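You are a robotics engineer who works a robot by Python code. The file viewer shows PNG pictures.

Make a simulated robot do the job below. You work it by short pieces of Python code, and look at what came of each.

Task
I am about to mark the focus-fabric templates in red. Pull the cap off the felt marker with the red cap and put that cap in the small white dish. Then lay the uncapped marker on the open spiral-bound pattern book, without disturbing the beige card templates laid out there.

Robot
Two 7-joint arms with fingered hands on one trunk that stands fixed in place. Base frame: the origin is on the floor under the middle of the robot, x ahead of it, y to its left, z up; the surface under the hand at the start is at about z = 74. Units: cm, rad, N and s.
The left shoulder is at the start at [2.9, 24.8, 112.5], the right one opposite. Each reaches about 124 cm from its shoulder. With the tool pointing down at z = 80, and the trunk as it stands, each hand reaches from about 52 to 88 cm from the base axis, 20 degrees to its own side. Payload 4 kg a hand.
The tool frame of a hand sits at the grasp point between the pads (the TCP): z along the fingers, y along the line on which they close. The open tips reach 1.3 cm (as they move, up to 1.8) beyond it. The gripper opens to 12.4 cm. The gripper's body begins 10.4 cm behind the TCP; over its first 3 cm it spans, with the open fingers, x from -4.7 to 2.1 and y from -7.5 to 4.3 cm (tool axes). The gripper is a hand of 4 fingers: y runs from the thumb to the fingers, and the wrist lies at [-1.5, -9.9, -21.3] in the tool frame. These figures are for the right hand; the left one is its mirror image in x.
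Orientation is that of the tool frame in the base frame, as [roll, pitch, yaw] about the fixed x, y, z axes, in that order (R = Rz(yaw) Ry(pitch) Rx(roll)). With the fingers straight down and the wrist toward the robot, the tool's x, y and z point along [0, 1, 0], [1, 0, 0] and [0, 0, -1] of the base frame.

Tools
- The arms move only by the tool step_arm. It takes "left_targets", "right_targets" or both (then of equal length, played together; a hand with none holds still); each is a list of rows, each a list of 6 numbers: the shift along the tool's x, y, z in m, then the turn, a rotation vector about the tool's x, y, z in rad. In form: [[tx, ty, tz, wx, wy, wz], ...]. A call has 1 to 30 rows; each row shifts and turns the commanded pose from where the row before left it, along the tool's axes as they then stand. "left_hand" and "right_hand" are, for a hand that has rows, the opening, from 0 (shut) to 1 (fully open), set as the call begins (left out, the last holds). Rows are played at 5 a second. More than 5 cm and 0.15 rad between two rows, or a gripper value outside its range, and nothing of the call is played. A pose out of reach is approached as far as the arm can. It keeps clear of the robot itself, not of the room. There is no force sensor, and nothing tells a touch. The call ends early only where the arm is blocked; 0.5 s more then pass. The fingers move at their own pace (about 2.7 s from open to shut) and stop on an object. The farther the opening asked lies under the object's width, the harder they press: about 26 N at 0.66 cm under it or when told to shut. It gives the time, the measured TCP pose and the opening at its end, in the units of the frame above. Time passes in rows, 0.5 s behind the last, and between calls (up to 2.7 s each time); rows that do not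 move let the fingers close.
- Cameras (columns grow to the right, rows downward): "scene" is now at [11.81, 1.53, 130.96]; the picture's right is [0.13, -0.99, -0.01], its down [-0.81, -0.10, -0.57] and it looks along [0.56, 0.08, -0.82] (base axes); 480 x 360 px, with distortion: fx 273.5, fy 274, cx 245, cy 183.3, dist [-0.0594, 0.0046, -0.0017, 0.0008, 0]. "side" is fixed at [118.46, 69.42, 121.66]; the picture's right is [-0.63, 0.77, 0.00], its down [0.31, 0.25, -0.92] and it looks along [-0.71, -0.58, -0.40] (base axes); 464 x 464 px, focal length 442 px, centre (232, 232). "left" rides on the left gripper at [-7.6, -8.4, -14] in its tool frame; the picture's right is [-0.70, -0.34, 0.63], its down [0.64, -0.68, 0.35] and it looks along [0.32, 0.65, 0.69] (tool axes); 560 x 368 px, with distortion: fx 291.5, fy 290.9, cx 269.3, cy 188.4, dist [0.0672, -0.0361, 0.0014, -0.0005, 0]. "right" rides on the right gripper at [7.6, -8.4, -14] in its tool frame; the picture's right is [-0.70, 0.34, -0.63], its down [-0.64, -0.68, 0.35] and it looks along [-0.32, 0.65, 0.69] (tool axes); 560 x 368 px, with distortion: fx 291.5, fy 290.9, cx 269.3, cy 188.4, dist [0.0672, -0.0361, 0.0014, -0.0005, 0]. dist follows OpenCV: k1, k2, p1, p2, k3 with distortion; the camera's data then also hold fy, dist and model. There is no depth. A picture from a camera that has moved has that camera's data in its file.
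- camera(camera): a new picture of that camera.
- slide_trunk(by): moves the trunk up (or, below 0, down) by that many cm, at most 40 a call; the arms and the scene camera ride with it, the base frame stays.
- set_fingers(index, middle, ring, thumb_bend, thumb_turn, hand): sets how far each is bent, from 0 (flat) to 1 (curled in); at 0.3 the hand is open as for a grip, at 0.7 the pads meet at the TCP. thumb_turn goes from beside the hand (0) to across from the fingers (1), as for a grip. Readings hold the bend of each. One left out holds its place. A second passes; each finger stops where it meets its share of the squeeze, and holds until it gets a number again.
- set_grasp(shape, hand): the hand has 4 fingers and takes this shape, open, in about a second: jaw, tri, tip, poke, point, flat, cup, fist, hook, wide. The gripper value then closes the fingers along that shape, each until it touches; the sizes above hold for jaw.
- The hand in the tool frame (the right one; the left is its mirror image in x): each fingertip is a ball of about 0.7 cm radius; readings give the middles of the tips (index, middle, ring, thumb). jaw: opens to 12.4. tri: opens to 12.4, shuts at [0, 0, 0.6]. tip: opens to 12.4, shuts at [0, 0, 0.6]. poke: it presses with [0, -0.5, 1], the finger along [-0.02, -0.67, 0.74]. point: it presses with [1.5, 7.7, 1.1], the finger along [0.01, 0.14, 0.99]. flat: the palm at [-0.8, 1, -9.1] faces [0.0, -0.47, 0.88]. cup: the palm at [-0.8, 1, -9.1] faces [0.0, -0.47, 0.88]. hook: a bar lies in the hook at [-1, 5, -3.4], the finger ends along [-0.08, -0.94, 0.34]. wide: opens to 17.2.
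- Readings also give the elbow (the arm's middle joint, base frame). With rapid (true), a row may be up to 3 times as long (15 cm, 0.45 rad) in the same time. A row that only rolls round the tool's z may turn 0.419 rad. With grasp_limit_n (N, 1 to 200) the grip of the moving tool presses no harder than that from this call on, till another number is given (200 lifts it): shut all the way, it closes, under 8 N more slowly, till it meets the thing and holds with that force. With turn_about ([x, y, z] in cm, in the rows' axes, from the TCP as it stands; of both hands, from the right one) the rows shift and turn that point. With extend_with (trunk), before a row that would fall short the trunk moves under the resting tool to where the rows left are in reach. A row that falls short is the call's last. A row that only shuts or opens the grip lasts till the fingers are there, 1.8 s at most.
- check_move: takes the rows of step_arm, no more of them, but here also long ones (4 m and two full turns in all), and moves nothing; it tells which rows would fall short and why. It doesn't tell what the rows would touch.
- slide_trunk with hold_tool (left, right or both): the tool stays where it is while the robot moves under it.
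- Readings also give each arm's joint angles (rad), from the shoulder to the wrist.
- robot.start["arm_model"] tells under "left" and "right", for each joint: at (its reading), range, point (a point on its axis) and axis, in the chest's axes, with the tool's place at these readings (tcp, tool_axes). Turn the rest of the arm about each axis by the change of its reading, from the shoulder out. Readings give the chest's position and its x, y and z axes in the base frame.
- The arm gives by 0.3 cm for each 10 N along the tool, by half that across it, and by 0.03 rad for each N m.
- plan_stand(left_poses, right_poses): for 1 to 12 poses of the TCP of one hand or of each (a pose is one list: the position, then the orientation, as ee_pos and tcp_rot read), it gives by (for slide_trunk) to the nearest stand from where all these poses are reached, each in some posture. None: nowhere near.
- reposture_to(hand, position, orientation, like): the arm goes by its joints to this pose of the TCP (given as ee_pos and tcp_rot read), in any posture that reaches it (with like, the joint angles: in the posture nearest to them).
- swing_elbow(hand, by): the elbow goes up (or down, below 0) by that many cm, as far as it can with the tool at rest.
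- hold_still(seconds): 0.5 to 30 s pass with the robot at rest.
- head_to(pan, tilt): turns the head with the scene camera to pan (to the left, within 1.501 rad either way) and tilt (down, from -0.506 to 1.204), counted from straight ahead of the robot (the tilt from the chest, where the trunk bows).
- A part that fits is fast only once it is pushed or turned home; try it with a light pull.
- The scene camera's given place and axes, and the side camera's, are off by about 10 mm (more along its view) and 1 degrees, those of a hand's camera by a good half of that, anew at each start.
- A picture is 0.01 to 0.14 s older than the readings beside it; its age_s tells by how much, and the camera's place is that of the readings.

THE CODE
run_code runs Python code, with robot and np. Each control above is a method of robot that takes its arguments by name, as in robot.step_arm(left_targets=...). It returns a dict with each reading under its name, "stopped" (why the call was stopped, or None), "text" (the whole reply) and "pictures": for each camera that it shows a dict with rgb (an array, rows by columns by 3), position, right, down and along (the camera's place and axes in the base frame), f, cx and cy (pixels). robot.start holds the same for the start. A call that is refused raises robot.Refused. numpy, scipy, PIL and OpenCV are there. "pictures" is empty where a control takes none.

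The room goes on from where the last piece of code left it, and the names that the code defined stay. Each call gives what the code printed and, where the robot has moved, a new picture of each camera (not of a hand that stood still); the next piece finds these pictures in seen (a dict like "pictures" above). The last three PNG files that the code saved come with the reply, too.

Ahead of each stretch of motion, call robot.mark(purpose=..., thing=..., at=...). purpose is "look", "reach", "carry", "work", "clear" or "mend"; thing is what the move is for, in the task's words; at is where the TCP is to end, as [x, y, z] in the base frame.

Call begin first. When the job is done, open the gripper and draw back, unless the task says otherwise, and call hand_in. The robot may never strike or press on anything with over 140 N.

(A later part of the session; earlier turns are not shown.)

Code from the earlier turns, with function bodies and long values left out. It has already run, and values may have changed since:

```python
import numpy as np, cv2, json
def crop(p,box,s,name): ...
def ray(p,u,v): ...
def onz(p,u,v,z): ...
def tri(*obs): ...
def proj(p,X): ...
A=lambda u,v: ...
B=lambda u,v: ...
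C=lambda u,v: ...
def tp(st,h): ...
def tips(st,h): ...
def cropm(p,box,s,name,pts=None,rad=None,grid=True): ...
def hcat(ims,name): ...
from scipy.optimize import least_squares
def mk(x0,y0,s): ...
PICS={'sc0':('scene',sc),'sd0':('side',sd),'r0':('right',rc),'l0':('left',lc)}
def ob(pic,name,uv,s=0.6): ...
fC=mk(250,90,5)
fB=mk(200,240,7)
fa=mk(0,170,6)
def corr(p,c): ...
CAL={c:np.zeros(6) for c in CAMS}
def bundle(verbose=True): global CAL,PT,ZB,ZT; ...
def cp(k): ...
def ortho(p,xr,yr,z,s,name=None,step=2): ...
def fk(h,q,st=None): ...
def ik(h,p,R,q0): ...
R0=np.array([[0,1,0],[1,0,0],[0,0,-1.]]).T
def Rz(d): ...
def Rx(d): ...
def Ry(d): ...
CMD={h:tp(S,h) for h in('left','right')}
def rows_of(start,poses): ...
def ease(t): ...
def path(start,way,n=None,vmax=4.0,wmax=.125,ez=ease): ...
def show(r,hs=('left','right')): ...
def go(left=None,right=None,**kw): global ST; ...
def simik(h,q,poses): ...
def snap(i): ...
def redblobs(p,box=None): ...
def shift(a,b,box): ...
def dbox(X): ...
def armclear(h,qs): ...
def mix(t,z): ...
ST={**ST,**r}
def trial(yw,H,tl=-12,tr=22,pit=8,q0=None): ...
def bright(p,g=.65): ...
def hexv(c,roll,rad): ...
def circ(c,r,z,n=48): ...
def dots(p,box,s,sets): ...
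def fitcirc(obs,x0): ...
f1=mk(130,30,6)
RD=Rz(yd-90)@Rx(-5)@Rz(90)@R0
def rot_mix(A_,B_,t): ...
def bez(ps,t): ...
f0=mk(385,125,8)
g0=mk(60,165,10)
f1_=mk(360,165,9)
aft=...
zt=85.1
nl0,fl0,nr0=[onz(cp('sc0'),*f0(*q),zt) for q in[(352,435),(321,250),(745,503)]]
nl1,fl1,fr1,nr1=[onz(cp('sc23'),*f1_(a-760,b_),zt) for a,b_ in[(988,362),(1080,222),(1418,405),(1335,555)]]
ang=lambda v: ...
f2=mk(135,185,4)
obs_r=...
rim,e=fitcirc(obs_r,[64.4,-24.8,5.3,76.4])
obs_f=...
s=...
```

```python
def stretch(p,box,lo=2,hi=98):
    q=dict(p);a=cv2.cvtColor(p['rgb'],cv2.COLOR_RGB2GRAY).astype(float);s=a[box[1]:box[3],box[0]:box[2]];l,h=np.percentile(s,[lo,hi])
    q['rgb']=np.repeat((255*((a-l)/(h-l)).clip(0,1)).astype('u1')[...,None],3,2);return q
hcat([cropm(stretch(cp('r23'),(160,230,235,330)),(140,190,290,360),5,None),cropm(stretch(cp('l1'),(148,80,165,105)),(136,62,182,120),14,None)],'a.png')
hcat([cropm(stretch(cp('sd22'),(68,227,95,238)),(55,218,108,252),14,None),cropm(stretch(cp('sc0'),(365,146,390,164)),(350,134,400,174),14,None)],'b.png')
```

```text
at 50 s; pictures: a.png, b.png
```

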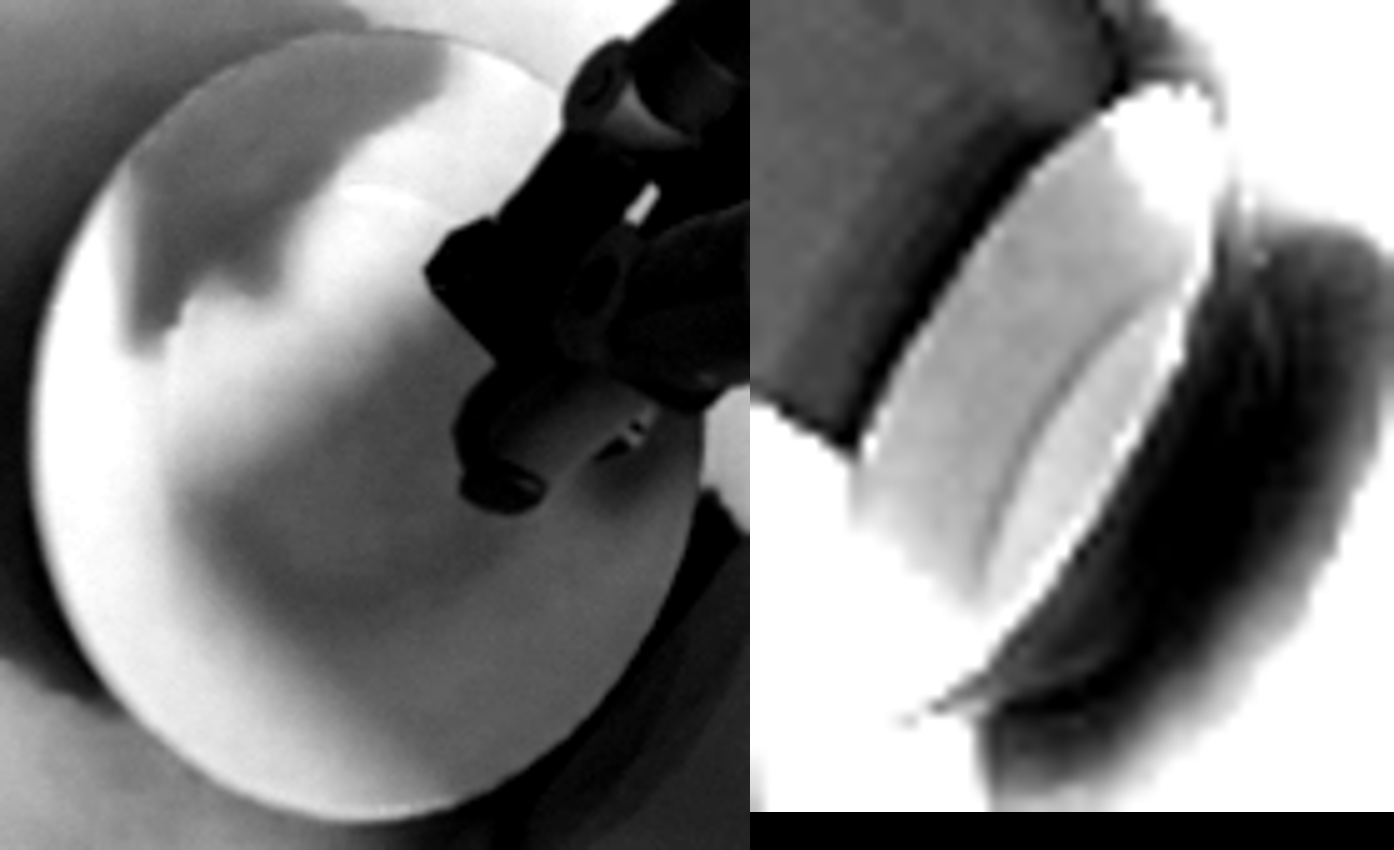

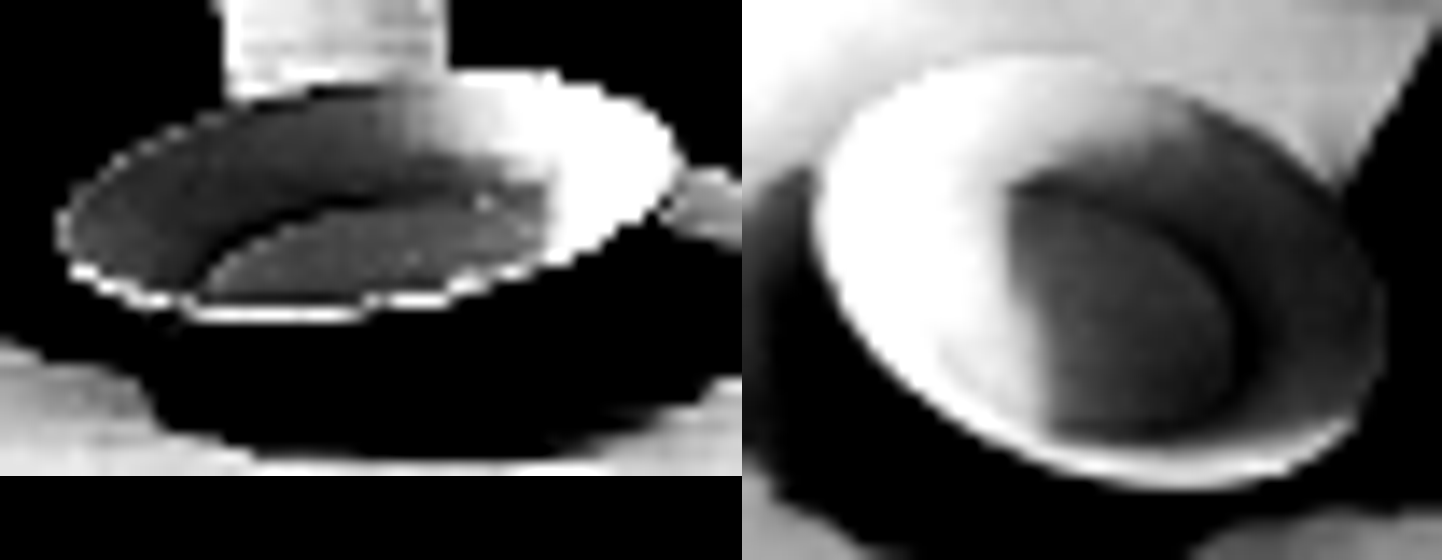

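```python
fa1=mk(140,190,5);fa2=mk(136,62,14);fa3=mk(55,218,14);fa4=mk(350,134,14)
V={'r23':([fa1(*q) for q in[(370,30),(520,70),(705,440),(650,640),(500,780),(355,822),(190,760),(65,600),(30,430),(70,255),(175,108)]],[fa1(*q) for q in[(360,185),(440,208),(162,420),(168,480),(190,300),(340,610),(460,570)]]),
 'l1':([fa2(a-750,b_) for a,b_ in[(1180,80),(1100,115),(1020,185),(940,300),(870,440),(1215,200),(1180,370),(1100,530),(1000,655),(915,720)]],[fa2(a-750,b_) for a,b_ in[(1150,305),(1085,365),(1030,450),(995,540)]]),
 'sd22':([fa3(*q) for q in[(60,230),(130,155),(240,105),(380,80),(540,72),(640,105),(678,165),(600,240),(450,295),(290,318),(130,295)]],[fa3(*q) for q in[(210,270),(270,228),(360,207),(440,200)]]),
 'sc0':([fa4(a-742,b_) for a,b_ in[(815,210),(880,95),(1030,55),(1200,108),(1330,210),(1385,320),(1345,430),(1180,490),(1000,450),(870,350)]],[fa4(a-742,b_) for a,b_ in[(1040,195),(1130,220),(1200,275),(1235,350),(1200,420)]])}
def res(x):
    r=[]
    for i,(k,(ro,fo)) in enumerate(V.items()):
        c=x[4+2*i:6+2*i]
        r+=[np.linalg.norm(onz(cp(k),*uv,x[1])[:2]-c)-x[0] for uv in ro]+[np.linalg.norm(onz(cp(k),*uv,x[3])[:2]-c)-x[2] for uv in fo]
        r+=list((c-[64.4,-24.9])*.5)
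    return r
s=least_squares(res,[5.4,76.4,3.2,74.6]+[64.4,-24.9]*4);print(s.x,np.std(s.fun))
```

```text
[  5.45  76.59   3.18  75.04  64.46 -24.87  64.18 -24.94  64.47 -24.52
  64.12 -24.74] 0.1450226122531768
at 50 s; pictures: none, as the robot has not moved
```

```python
robot.mark(purpose='carry',thing='red cap',at=[64.0,-24.5,76.4])
r=go(right=path(CMD['right'],[((63.85,-24.5,76.35),RD)],n=6))
robot.mark(purpose='clear',thing='red cap',at=[63,-22,83])
r=go(right=[CMD['right']],right_hand=0.17)
```

```text
t 51.4 stopped None chest [-2.04, 0.02, 122.78]
right [ 64.06 -24.42  76.5 ] err [0.21 0.08 0.15] [-0.36 -0.19  0.19] gap 0.75 elbow [24.65, -64.1, 97.49] q [0.693, 0.915, -0.948, 1.997, 0.759, -1.154, 0.559]
   tips [[1.02, 1.26, 0.44], [-0.86, 1.12, 0.38], [-2.33, -0.61, -8.02], [0.03, -0.96, 0.7]] bend [0.67, 0.68, 1.0, 0.72, 1.0]
t 52.9 stopped None chest [-2.01, 0.01, 122.78]
right [ 64.05 -24.42  76.41] err [0.2  0.08 0.06] [-0.4  -0.08  0.18] gap 2.2 elbow [24.38, -64.23, 97.56] q [0.691, 0.915, -0.949, 1.997, 0.759, -1.152, 0.559]
   tips [[0.83, 1.8, 0.52], [-0.88, 1.74, 0.52], [-2.37, -0.91, -6.82], [0.02, -1.88, 0.66]] bend [0.63, 0.63, 0.95, 0.63, 1.0]
at 53 s; pictures: scene, right, side
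```

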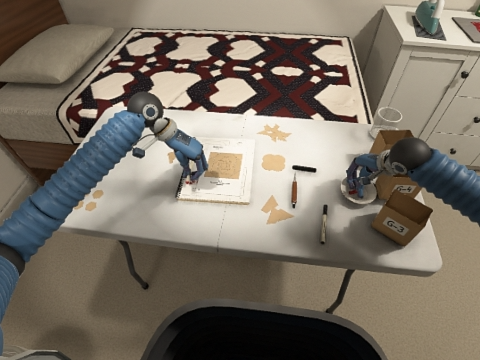

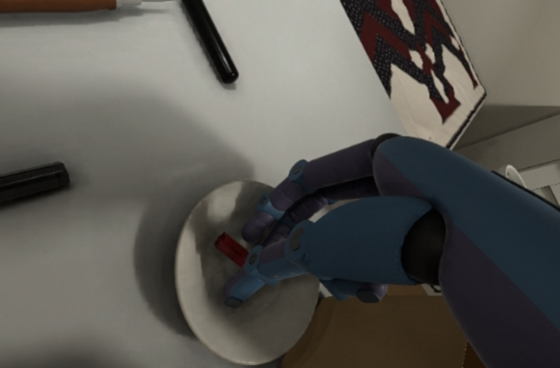

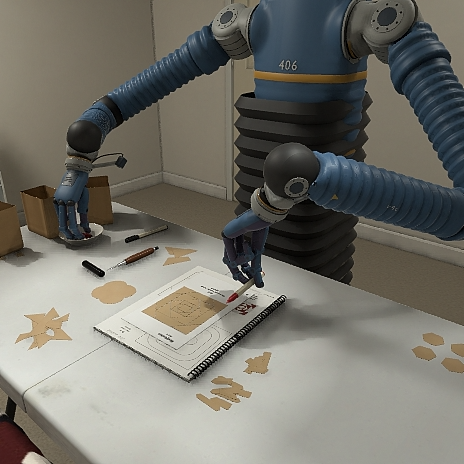

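```python
snap(24);PICS['l24']=('left',robot.camera(camera='left')['pictures']['left'])
cropm(cp('l24'),(180,200,340,368),7,'a.png',tips(ST,'left')[[0,1,3]],.7)
hcat([cropm(bright(cp('sc24'),.9),(170,155,215,200),12,None),cropm(bright(cp('sd24'),.8),(218,262,278,312),12,None)],'b.png')
ortho(cp('l24'),(53,78),(20,34),74.88,40,'c.png',1)
```

```text
at 53 s; pictures: a.png, b.png, c.png
```

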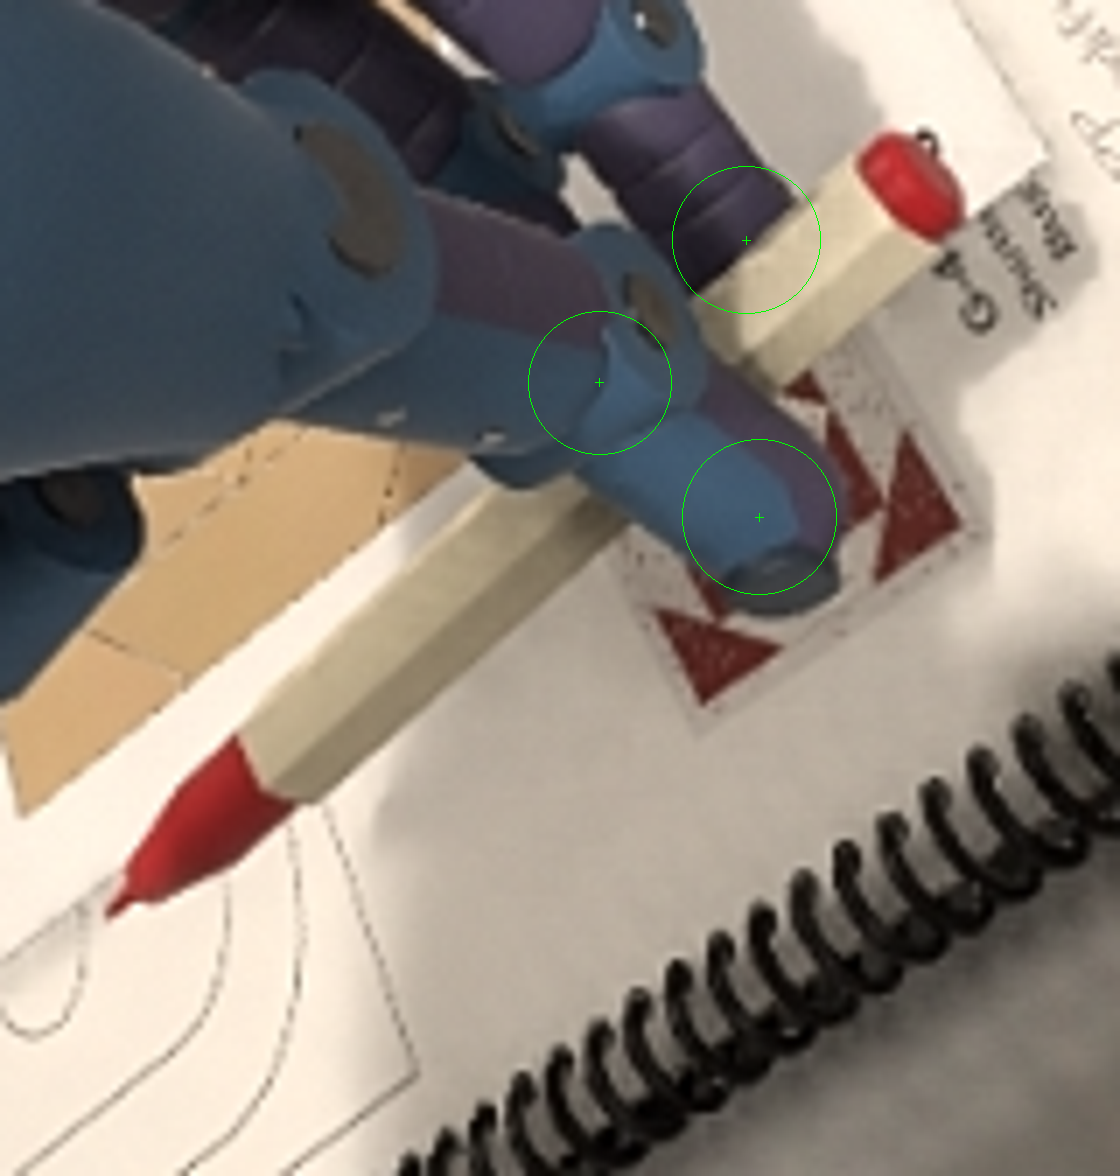

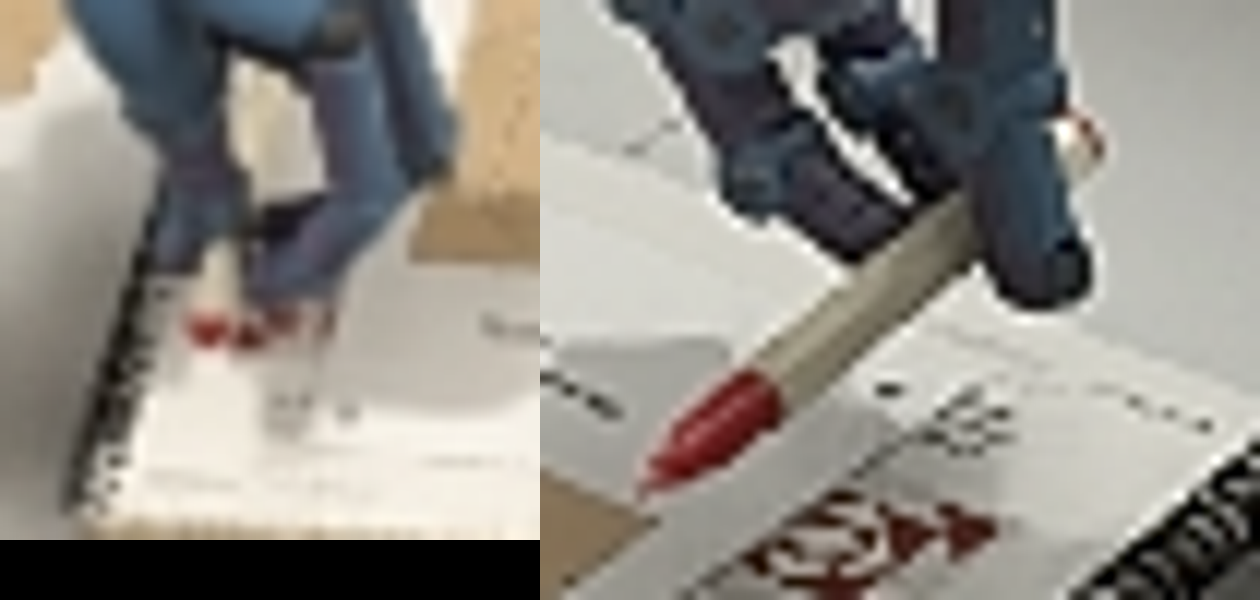

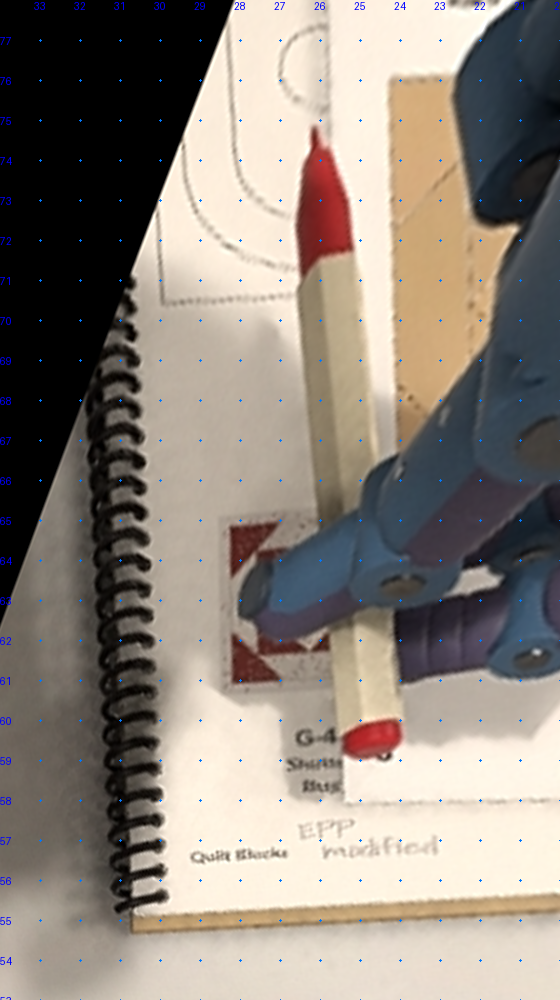

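```python
f=mk(180,200,7);g=mk(170,155,12);h_=mk(218,262,12)
r_,e1=tri((cp('l24'),*f(912,185)),(cp('sc24'),*g(205,329)),(cp('sd24'),*h_(1080-540,138)))
b_,e2=tri((cp('l24'),*f(268,772)),(cp('sd24'),*h_(765-540,393)))
n_,e3=tri((cp('l24'),*f(106,917)),(cp('sd24'),*h_(638-540,497)))
pL,RL=tp(ST,'left');print(r_,e1,b_,e2,n_,e3);print([RL.T@(X-pL) for X in(r_,b_,n_)])
d=n_-r_;print('yaw',ang(d),'pitch',np.degrees(np.arcsin(d[2]/np.linalg.norm(d))),np.linalg.norm(d))
print(tips(ST,'left'),pL)
print('page',tri((cp('l24'),*f(703,707)),(cp('l14'),*mk(175,210,7)(80,965)),(cp('l1'),*mk(110,240,7)(570,858)),(cp('sd0'),*fB(306,524))))
```

```text
[57.58 26.93 79.96] [0.06, 0.06, 0.04] [66.62 27.83 79.92] [0.01, 0.01] [69.59 27.93 79.63] [0.01, 0.01]
[array([-3.05,  0.24,  0.02]), array([ 6.03, -0.15,  0.14]), array([ 9.  , -0.04,  0.44])]
yaw 4.721393765175353 pitch -1.5817119893749958 12.064228138709831
[[59.59 26.13 79.37]
 [61.68 26.41 79.4 ]
 [63.04 27.16 87.91]
 [60.64 28.42 79.47]] [60.61 27.34 80.02]
page (array([64.86, 28.11, 74.84]), [0.15, 0.09, 0.1, 0.02])
at 53 s; pictures: none, as the robot has not moved
```

```python
LP_=Rz(2)@Ry(3)@Rx(5)@Rz(-90)@R0
pl_=np.array([60.75,27.5,76.45])
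n=7
PL=path(CMD['left'],[(pl_+[0,0,1.2],LP_),(pl_,LP_)],n=n)
PR=path(CMD['right'],[(CMD['right'][0]+[-.3,.4,5],RD)],n=n)
robot.mark(purpose='carry',thing='uncapped marker',at=list(pl_))
r=go(left=PL,right=PR);print(tips(ST,'left'))
```

```text
t 54.8 stopped None chest [-2.0, 0.01, 122.78]
left [60.6 27.5 76.5] err [-0.15  0.    0.05] [ 0.36  0.11 -0.24] gap 0.88 elbow [21.65, 58.52, 88.86] q [0.476, 0.74, -0.51, 1.836, 1.351, -1.536, -0.897]
   tips [[-0.81, 1.2, 0.48], [0.91, 1.23, 0.51], [2.45, -0.65, -7.86], [-0.01, -1.05, 0.7]] bend [0.67, 0.67, 1.0, 0.67, 1.0]
right [ 63.78 -24.    81.29] err [ 0.23  0.1  -0.06] [-0.4  -0.08  0.18] gap 2.2 elbow [25.53, -64.63, 98.96] q [0.737, 0.925, -0.92, 2.049, 0.808, -1.229, 0.571]
   tips [[0.83, 1.8, 0.52], [-0.88, 1.74, 0.52], [-2.41, -1.01, -6.61], [0.02, -1.88, 0.66]] bend [0.63, 0.63, 0.95, 0.63, 1.0]
[[59.8  26.32 75.95]
 [61.51 26.35 75.83]
 [63.47 27.5  84.24]
 [60.52 28.61 75.9 ]]
at 55 s; pictures: scene, right, left, side
```

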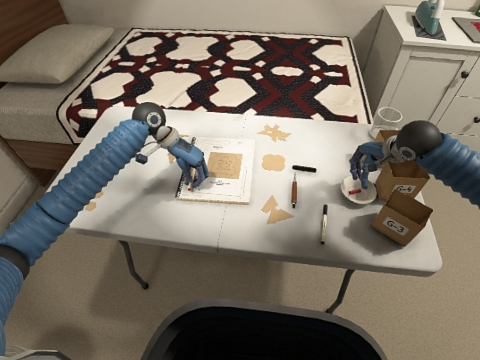

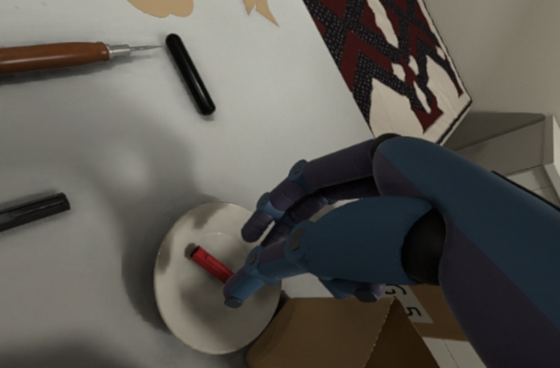

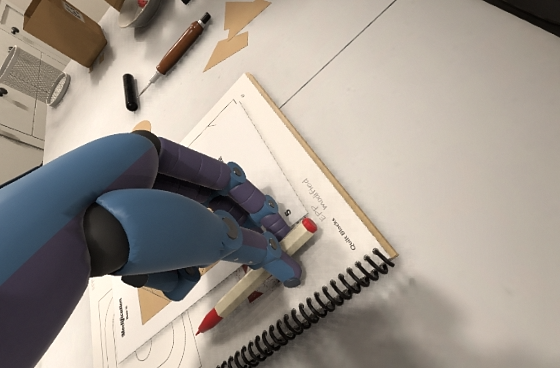

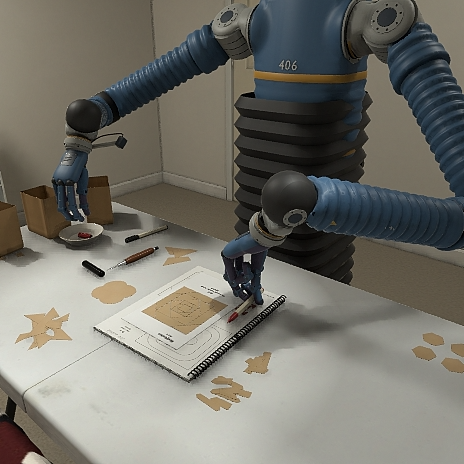

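```python
snap(25)
robot.mark(purpose='clear',thing='uncapped marker',at=[60.7,27.5,76.35])
r=go(left=[(pl_-[0,0,.12],LP_)]*4,left_hand=0.145)
```

```text
t 56.1 stopped None chest [-2.01, 0.01, 122.78]
left [60.71 27.36 76.45] err [-0.04 -0.14  0.12] [ 0.36  0.11 -0.24] gap 1.84 elbow [21.65, 58.52, 88.86] q [0.476, 0.74, -0.51, 1.834, 1.349, -1.534, -0.899]
   tips [[-0.88, 1.61, 0.46], [0.91, 1.58, 0.49], [2.35, -0.81, -7.38], [0.07, -1.58, 0.76]] bend [0.64, 0.64, 0.99, 0.64, 1.0]
at 56 s; pictures: scene, left, side
```

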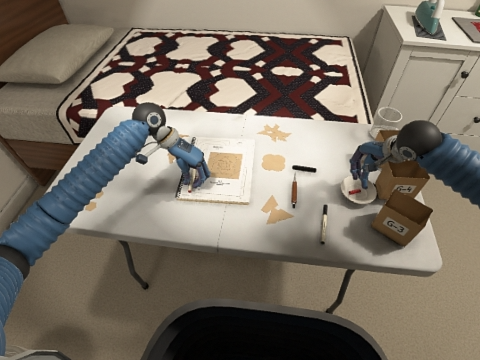

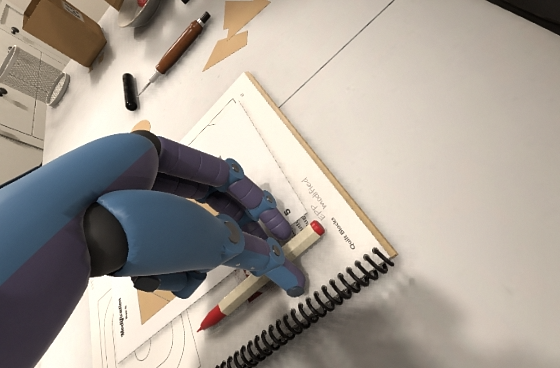

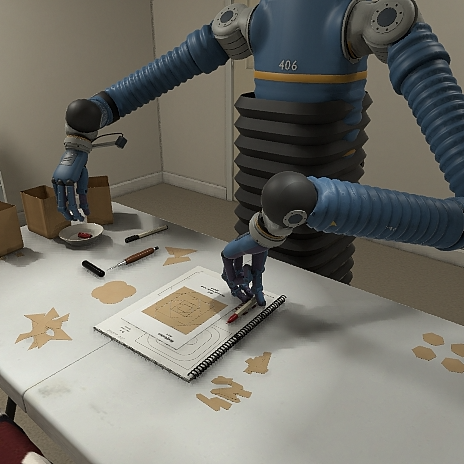

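```python
snap(26)
R2=lambda a:np.array([[np.cos(a),-np.sin(a)],[np.sin(a),np.cos(a)]])
def pushsim(c,th,loc,dirs,cc,mu):
    c=np.array(c,float);th=np.radians(th);x=loc;out=[]
    for d in dirs:
        L=np.linalg.norm(d);n=int(L/.02);v=np.array(d)/n
        for i in range(n):
            vb=R2(-th)@v;r=np.array([x,5.1]);rp=np.array([-r[1],r[0]]);M=np.eye(2)+np.outer(rp,rp)/cc**2
            f=np.linalg.solve(M,vb)
            if f[1]>0: f=np.zeros(2)
            elif abs(f[0])>mu*-f[1]:
                f=np.array([np.sign(f[0])*mu,-1]);f*=vb[1]/(M@f)[1];x+=(vb-M@f)[0]
            c+=R2(th)@f;th+=rp@f/cc**2
        out.append((c.round(1),round(np.degrees(th),1),round(x,1)))
    return out
c0=(52.65,-33.9)
for d in[(-2.6,-3.0),(-3.3,-2.6),(-3.8,-2.2),(-4,-3)]:
    print(d,[pushsim(c0,-33.5,-2.2,[d],cc,mu)[0] for cc in(3.3,6) for mu in(.5,1.0)])
```

```text
(-2.6, -3.0) [(array([ 51.9, -36.9]), np.float64(-14.3), -2.2), (array([ 51.9, -36.9]), np.float64(-14.3), -2.2), (array([ 51.1, -37. ]), np.float64(-22.4), -2.2), (array([ 51.1, -37. ]), np.float64(-22.4), -2.2)]
(-3.3, -2.6) [(array([ 51.8, -36.4]), np.float64(-7.9), -2.2), (array([ 51.8, -36.4]), np.float64(-7.9), -2.2), (array([ 50.8, -36.6]), np.float64(-18.5), -2.2), (array([ 50.8, -36.6]), np.float64(-18.5), -2.2)]
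(-3.8, -2.2) [(array([ 51.7, -35.9]), np.float64(-3.8), np.float64(-2.2)), (array([ 51.7, -35.9]), np.float64(-3.8), -2.2), (array([ 50.6, -36.1]), np.float64(-15.8), np.float64(-2.2)), (array([ 50.6, -36.1]), np.float64(-15.8), -2.2)]
(-4, -3) [(array([ 51.7, -36.6]), np.float64(-1.6), -2.2), (array([ 51.7, -36.6]), np.float64(-1.6), -2.2), (array([ 50.4, -36.9]), np.float64(-14.9), -2.2), (array([ 50.4, -36.9]), np.float64(-14.9), -2.2)]
at 56 s; pictures: none, as the robot has not moved
```

```python
BOX=[((47,-40.3,74),(58.3,-27.7,85.2)),((62.5,-42.5,74),(70.2,-31.3,85.2))]
RP_=Rz(60)@R0
thumb=np.array([0,-6.92,.1])
t_start=np.array([55.2,-26.95,77.5]);t_end=np.array([50.65,-30.05,77.5])
ps=t_start-RP_@thumb;pe_=t_end-RP_@thumb;print(ps,pe_)
n=15
PR=path(CMD['right'],[(ps+[.6,.6,3.8],RP_),(ps,RP_)],n=n)
qr=simik('right',ST['right_joint angles'],PR+path(PR[-1],[(pe_,RP_)],n=6));print(armclear('right',qr),qr[-1],fk('right',qr[-1])[2][3])
robot.mark(purpose='clear',thing='uncapped marker',at=[59,35,88])
r=go(left=path(CMD['left'],[(CMD['left'][0]+[0,0,4.5],LP_)],n=5))
PL=path(CMD['left'],[((59,36,89),Rz(12)@Rz(-90)@R0)],n=10);PL=PL+[PL[-1]]*(n-10)
robot.mark(purpose='mend',thing='box G-3',at=list(pe_.round(2)))
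r=go(left=PL,right=PR,left_hand=1.0,right_hand=1.0);print(tips(ST,'right'))
```

```text
[ 58.66 -20.96  77.6 ] [ 54.11 -24.06  77.6 ]
[16.7 16.7 16.7 16.7 16.7 16.8 16.8 16.8 16.8 16.9 16.9 16.4 15.1 14.1
 13.7 13.7 13.7 13.7 13.7 13.7 13.7] [ 0.65  1.09 -0.99  2.13  1.18 -0.9  -0.16] [ 18.99 -69.68 102.12]
t 58.0 stopped None chest [-2.0, 0.01, 122.77]
left [60.75 27.48 80.72] err [ 0.   -0.02 -0.11] [ 0.36  0.11 -0.24] gap 1.89 elbow [23.16, 58.72, 89.66] q [0.513, 0.745, -0.483, 1.873, 1.381, -1.59, -0.85]
   tips [[-0.88, 1.61, 0.46], [0.82, 1.66, 0.5], [2.4, -1.04, -6.74], [0.07, -1.58, 0.76]] bend [0.64, 0.64, 0.95, 0.64, 1.0]
t 61.4 stopped None chest [-2.02, 0.04, 122.87]
left [58.96 36.08 89.06] err [-0.04  0.08  0.06] [ 0.17  0.21 -0.08] gap 10.69 elbow [17.34, 64.9, 93.86] q [0.412, 0.906, -0.262, 1.967, 1.52, -1.517, -0.771]
   tips [[-0.86, 6.92, 0.52], [0.69, 6.99, 0.56], [2.4, -1.04, -6.74], [0.05, -6.83, 0.12]] bend [0.3, 0.3, 0.95, 0.32, 0.98]
right [ 58.77 -20.88  77.65] err [0.11 0.08 0.05] [-0.23  0.13  0.52] gap 12.39 elbow [22.98, -66.25, 100.26] q [0.714, 0.979, -1.0, 2.039, 1.183, -0.958, -0.173]
   tips [[0.89, 6.8, 0.48], [-0.82, 6.91, 0.48], [-2.41, -1.01, -6.61], [0.06, -6.96, 0.06]] bend [0.3, 0.3, 0.95, 0.3, 0.98]
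[[ 61.34 -14.52  77.14]
 [ 62.88 -15.27  77.14]
 [ 60.39 -22.92  84.26]
 [ 55.29 -26.91  77.62]]
at 61 s; pictures: scene, right, left, side
```

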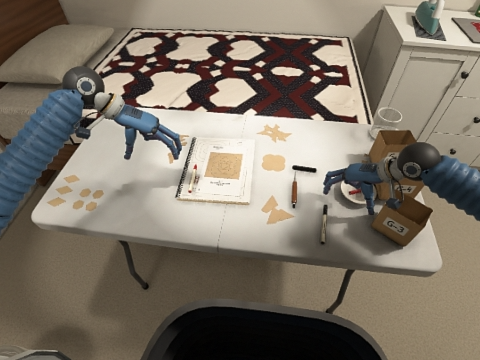

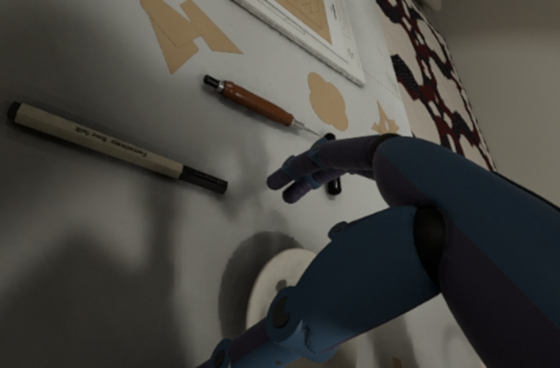

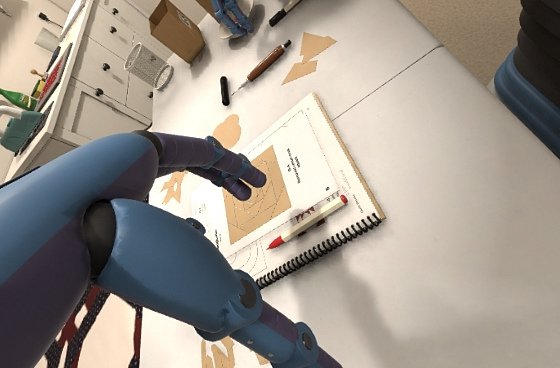

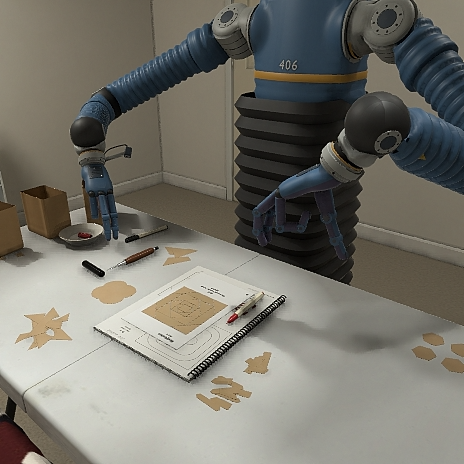

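```python
snap(27)
r=go(right=path(CMD['right'],[(ps+.68*(pe_-ps),RP_)],n=9))
p=corr(robot.camera(camera='scene')['pictures']['scene'],CAL['scene'])
hcat([cropm(bright(p,.7),(345,160,445,255),8,None),ortho(bright(p),(42,66),(-48,-22),85.1,30,None,2)],'a.png')
```

```text
t 65.4 stopped None chest [-2.04, 0.02, 122.87]
right [ 55.66 -23.05  77.54] err [ 0.09  0.02 -0.06] [-0.23  0.13  0.52] gap 12.39 elbow [20.11, -68.29, 101.73] q [0.672, 1.054, -0.99, 2.101, 1.189, -0.922, -0.171]
   tips [[0.89, 6.8, 0.48], [-0.82, 6.91, 0.48], [-2.41, -1.01, -6.61], [0.06, -6.96, 0.06]] bend [0.3, 0.3, 0.95, 0.3, 0.98]
at 66 s; pictures: scene, right, side, a.png
```

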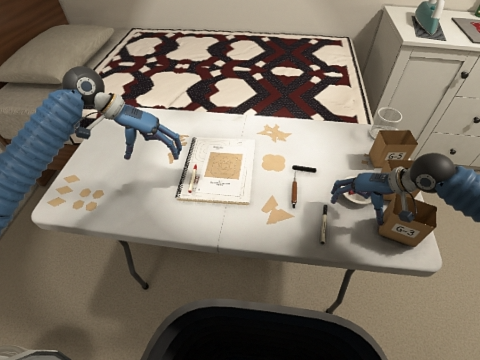

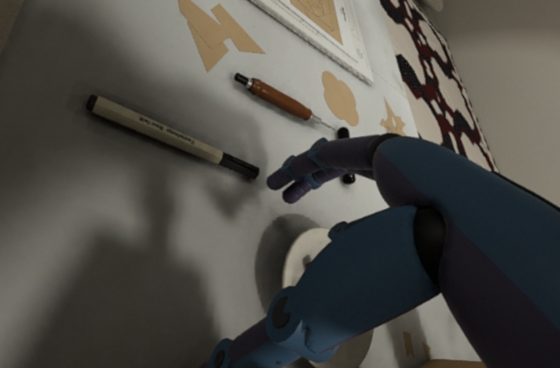

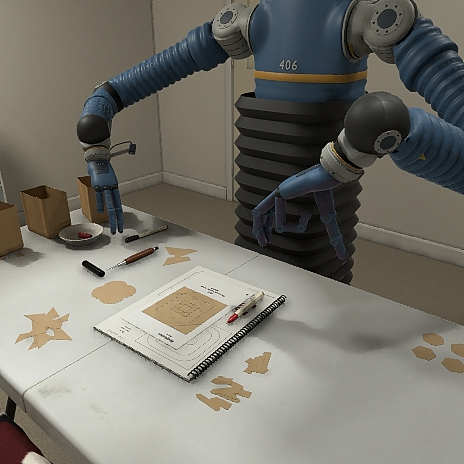

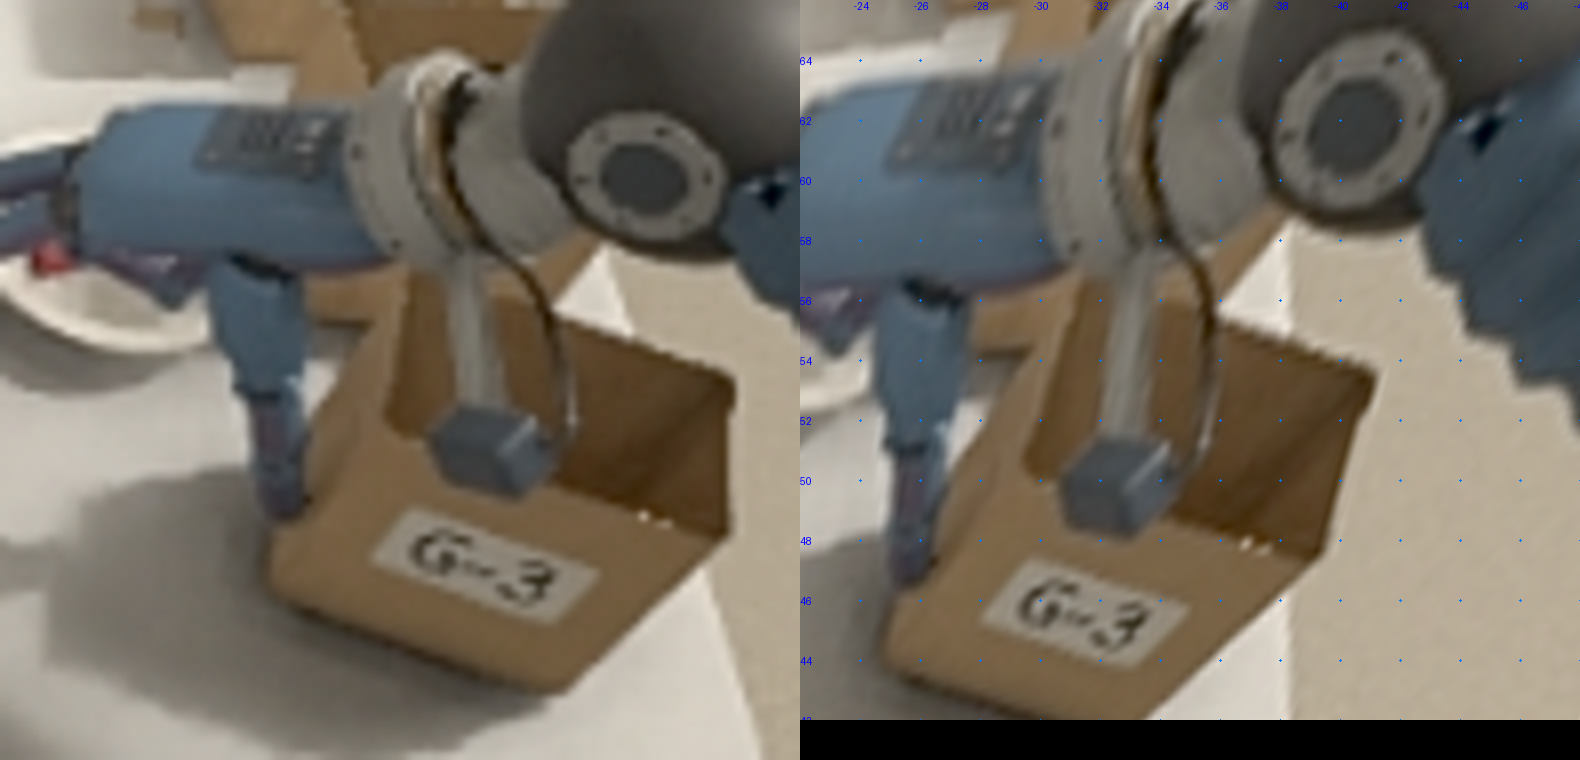

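```python
p1=CMD['right'][0];p2=p1+np.array([-1.15,-1.1,0])
robot.mark(purpose='mend',thing='box G-3',at=list(p2.round(2)))
r=go(right=path(CMD['right'],[(p2,RP_)],n=5))
robot.mark(purpose='clear',thing='box G-3',at=[57,-13,92])
PR=path(CMD['right'],[(p2+[.6,2.0,1.5],RP_),((57,-13,92),Rz(45)@R0)],n=11)
qr=simik('right',ST['right_joint angles'],PR);print(armclear('right',qr))
r=go(right=PR)
```

```text
t 66.9 stopped None chest [-2.05, 0.01, 122.87]
right [ 54.51 -24.02  77.68] err [0.09 0.15 0.08] [-0.23  0.13  0.52] gap 12.39 elbow [18.98, -69.4, 102.7] q [0.654, 1.089, -0.984, 2.124, 1.197, -0.904, -0.176]
   tips [[0.89, 6.8, 0.48], [-0.82, 6.91, 0.48], [-2.41, -1.01, -6.61], [0.06, -6.96, 0.06]] bend [0.3, 0.3, 0.95, 0.3, 0.98]
[14.  14.6 15.8 17.  18.2 19.4 20.4 21.2 21.9 22.3 22.4]
t 70.3 stopped None chest [-2.06, 0.14, 122.72]
right [ 57.07 -12.86  91.91] err [ 0.07  0.14 -0.09] [-0.39  0.14  0.62] gap 12.39 elbow [29.99, -62.18, 100.49] q [0.873, 0.864, -0.939, 2.238, 0.997, -1.274, 0.38]
   tips [[0.89, 6.8, 0.48], [-0.82, 6.91, 0.48], [-2.41, -1.01, -6.61], [0.06, -6.96, 0.06]] bend [0.3, 0.3, 0.95, 0.3, 0.98]
at 70 s; pictures: scene, right, side
```

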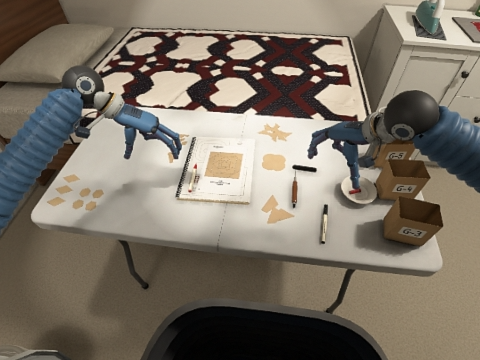

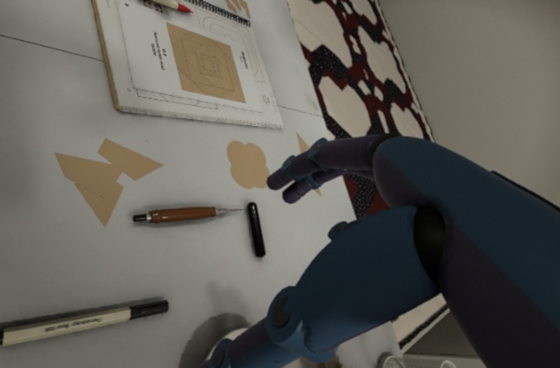

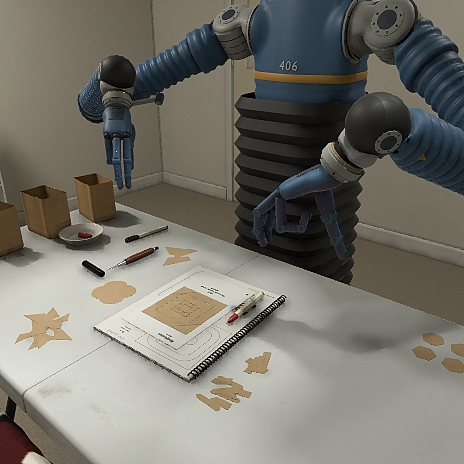

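```python
snap(30);PICS['l30']=('left',robot.camera(camera='left')['pictures']['left'])
A0=PICS['sd0'][1]['rgb'];A1=PICS['sd30'][1]['rgb']
d=(128+2*(A1.astype(int)-A0.astype(int))).clip(0,255).astype('u1')
hcat([cropm({'rgb':A1},(0,165,464,440),2,None),cropm({'rgb':d},(0,165,464,440),2,None)],'a.png')
for n,bx in[('book templates',(138,283,232,338)),('strips',(192,372,256,414)),('pile',(240,348,275,378)),('star',(12,304,76,352)),('flower',(88,278,140,306)),('tri',(160,244,200,268)),('G4',(18,182,72,240))]:
    try: print(n,shift(A0,A1,bx))
    except Exception as e: print(n,'fail')
hcat([ortho(bright(cp(k)),(42,72),(-48,-22),85.1,20,None,2) for k in('sc0','sc30')]+[cropm(bright(cp('sc30'),.9),(335,170,385,212),11,None)],'b.png')
hcat([ortho(cp('l30'),(53,80),(18,34),75.4,30,None,2),ortho(cp('sd30'),(53,80),(18,34),75.4,30,None,2),cropm(cp('l30'),(255,175,395,285),5,None)],'c.png')
```

```text
book templates [-0.07  0.01]
strips [0.02 0.01]
pile [-0.01  0.03]
star [0.   0.01]
flower [ 0.14 -0.19]
tri [0.12 0.04]
G4 [-0.04 -0.01]
at 72 s; pictures: a.png, b.png, c.png
```

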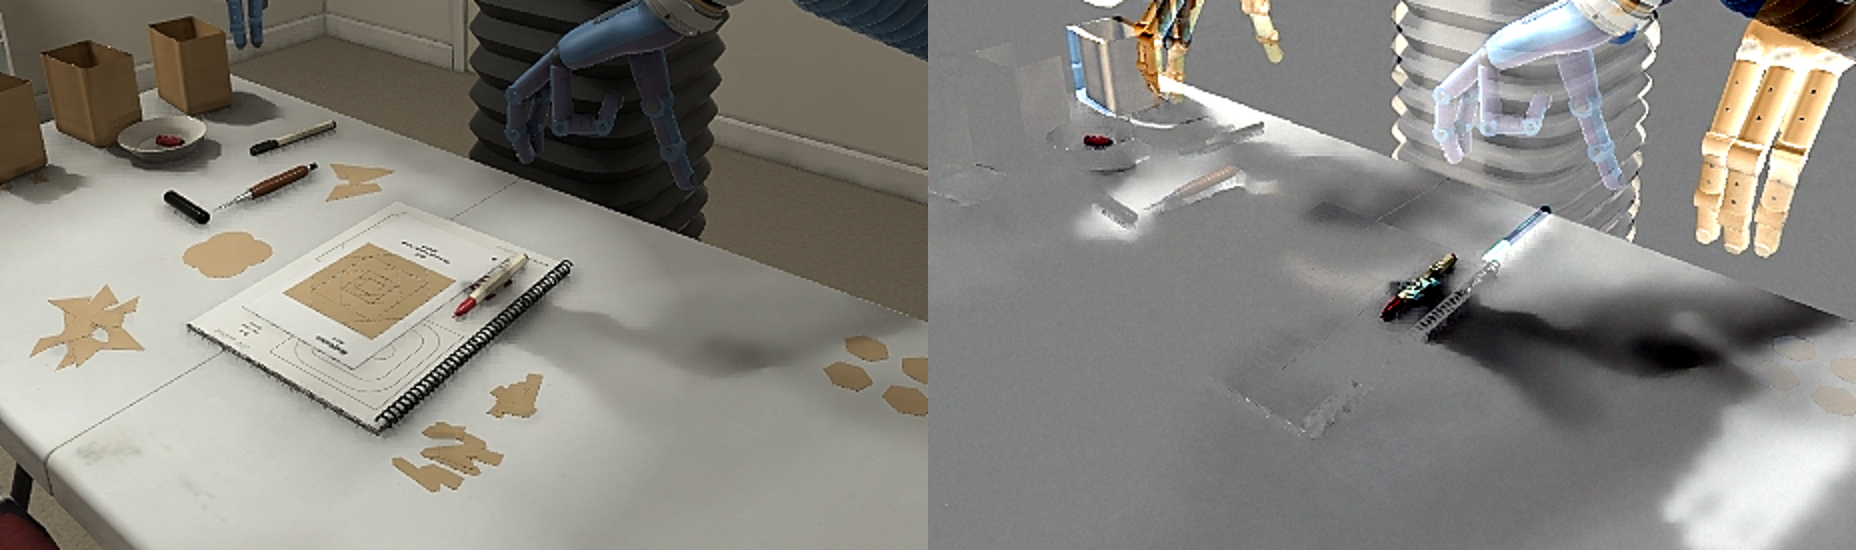

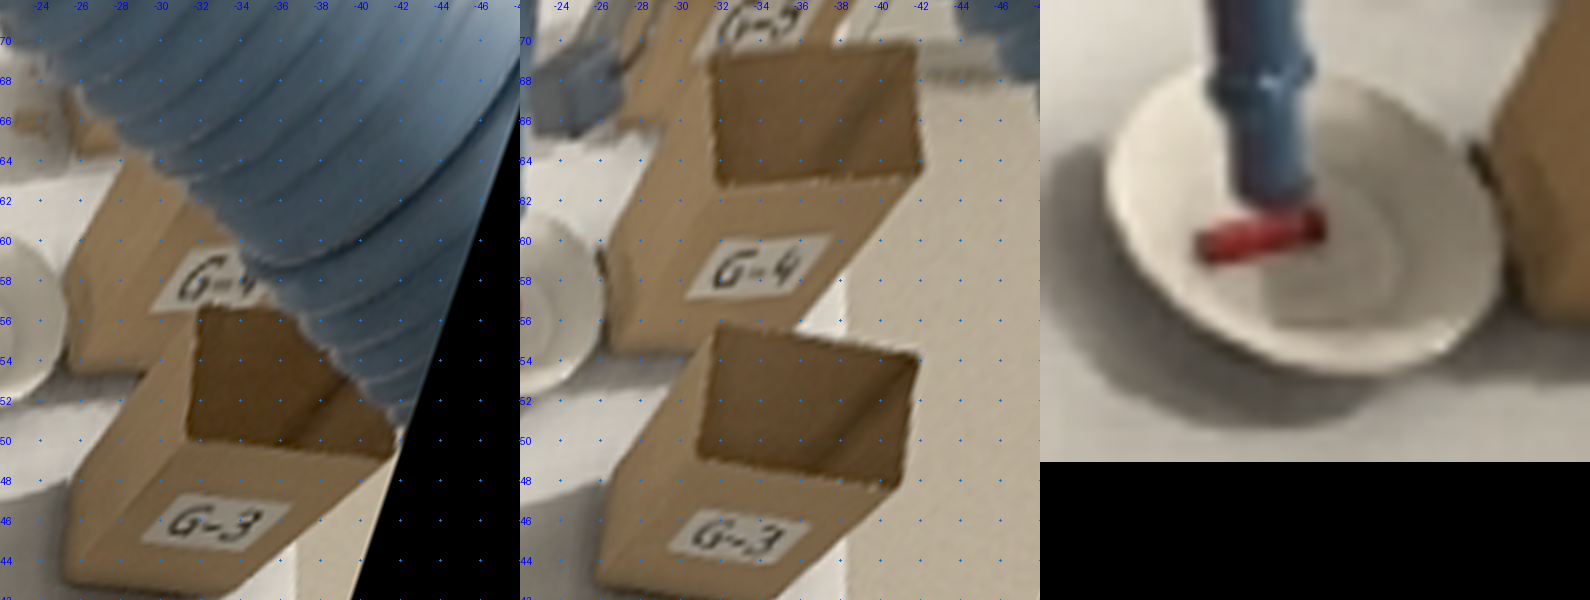

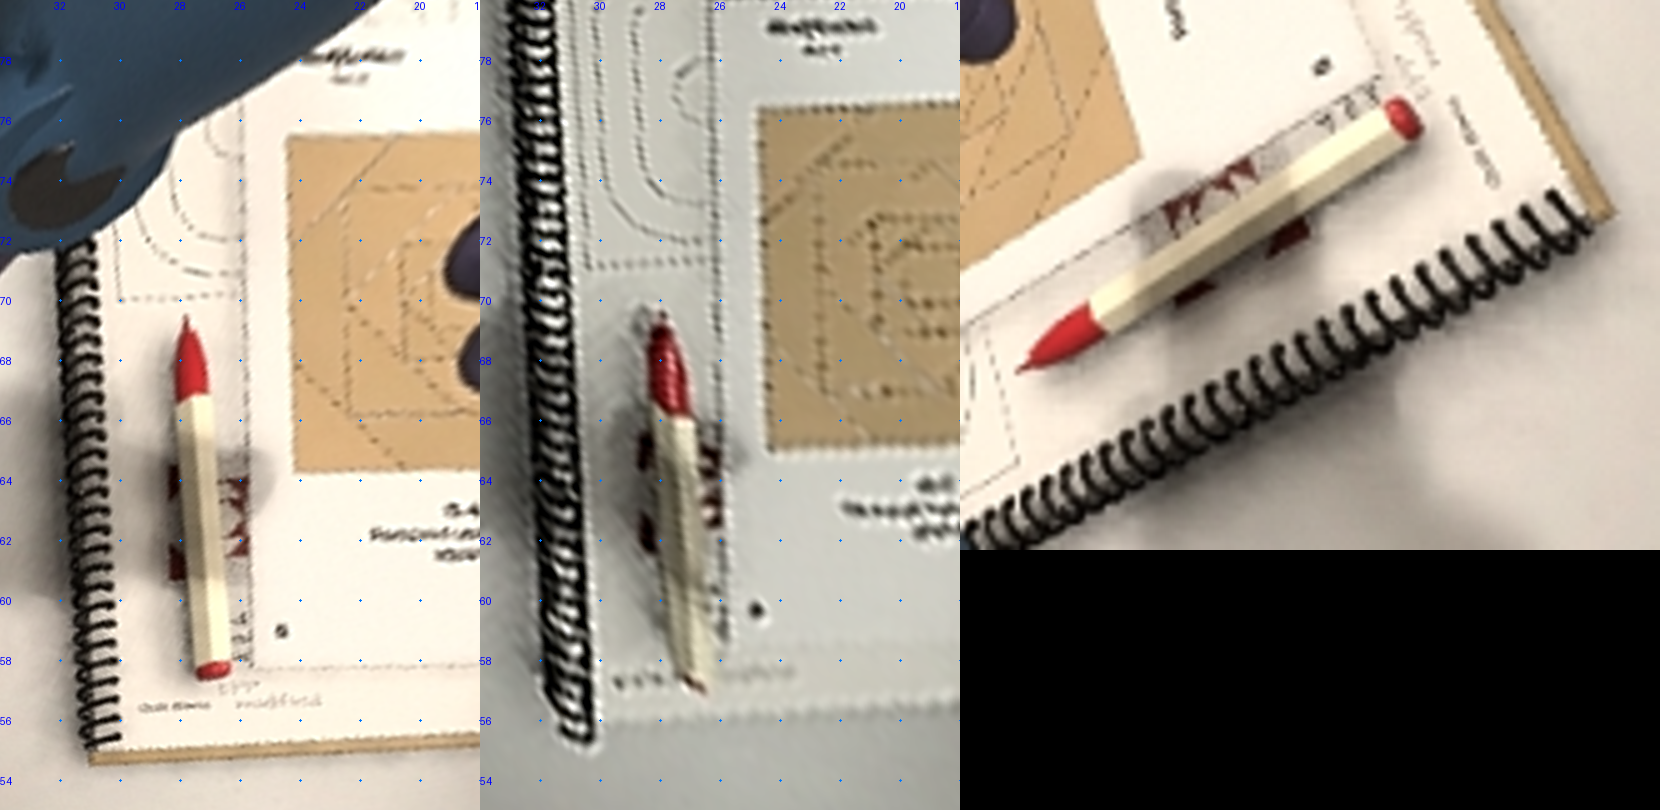

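Request:
hand_in()

```text
Handed in.
```

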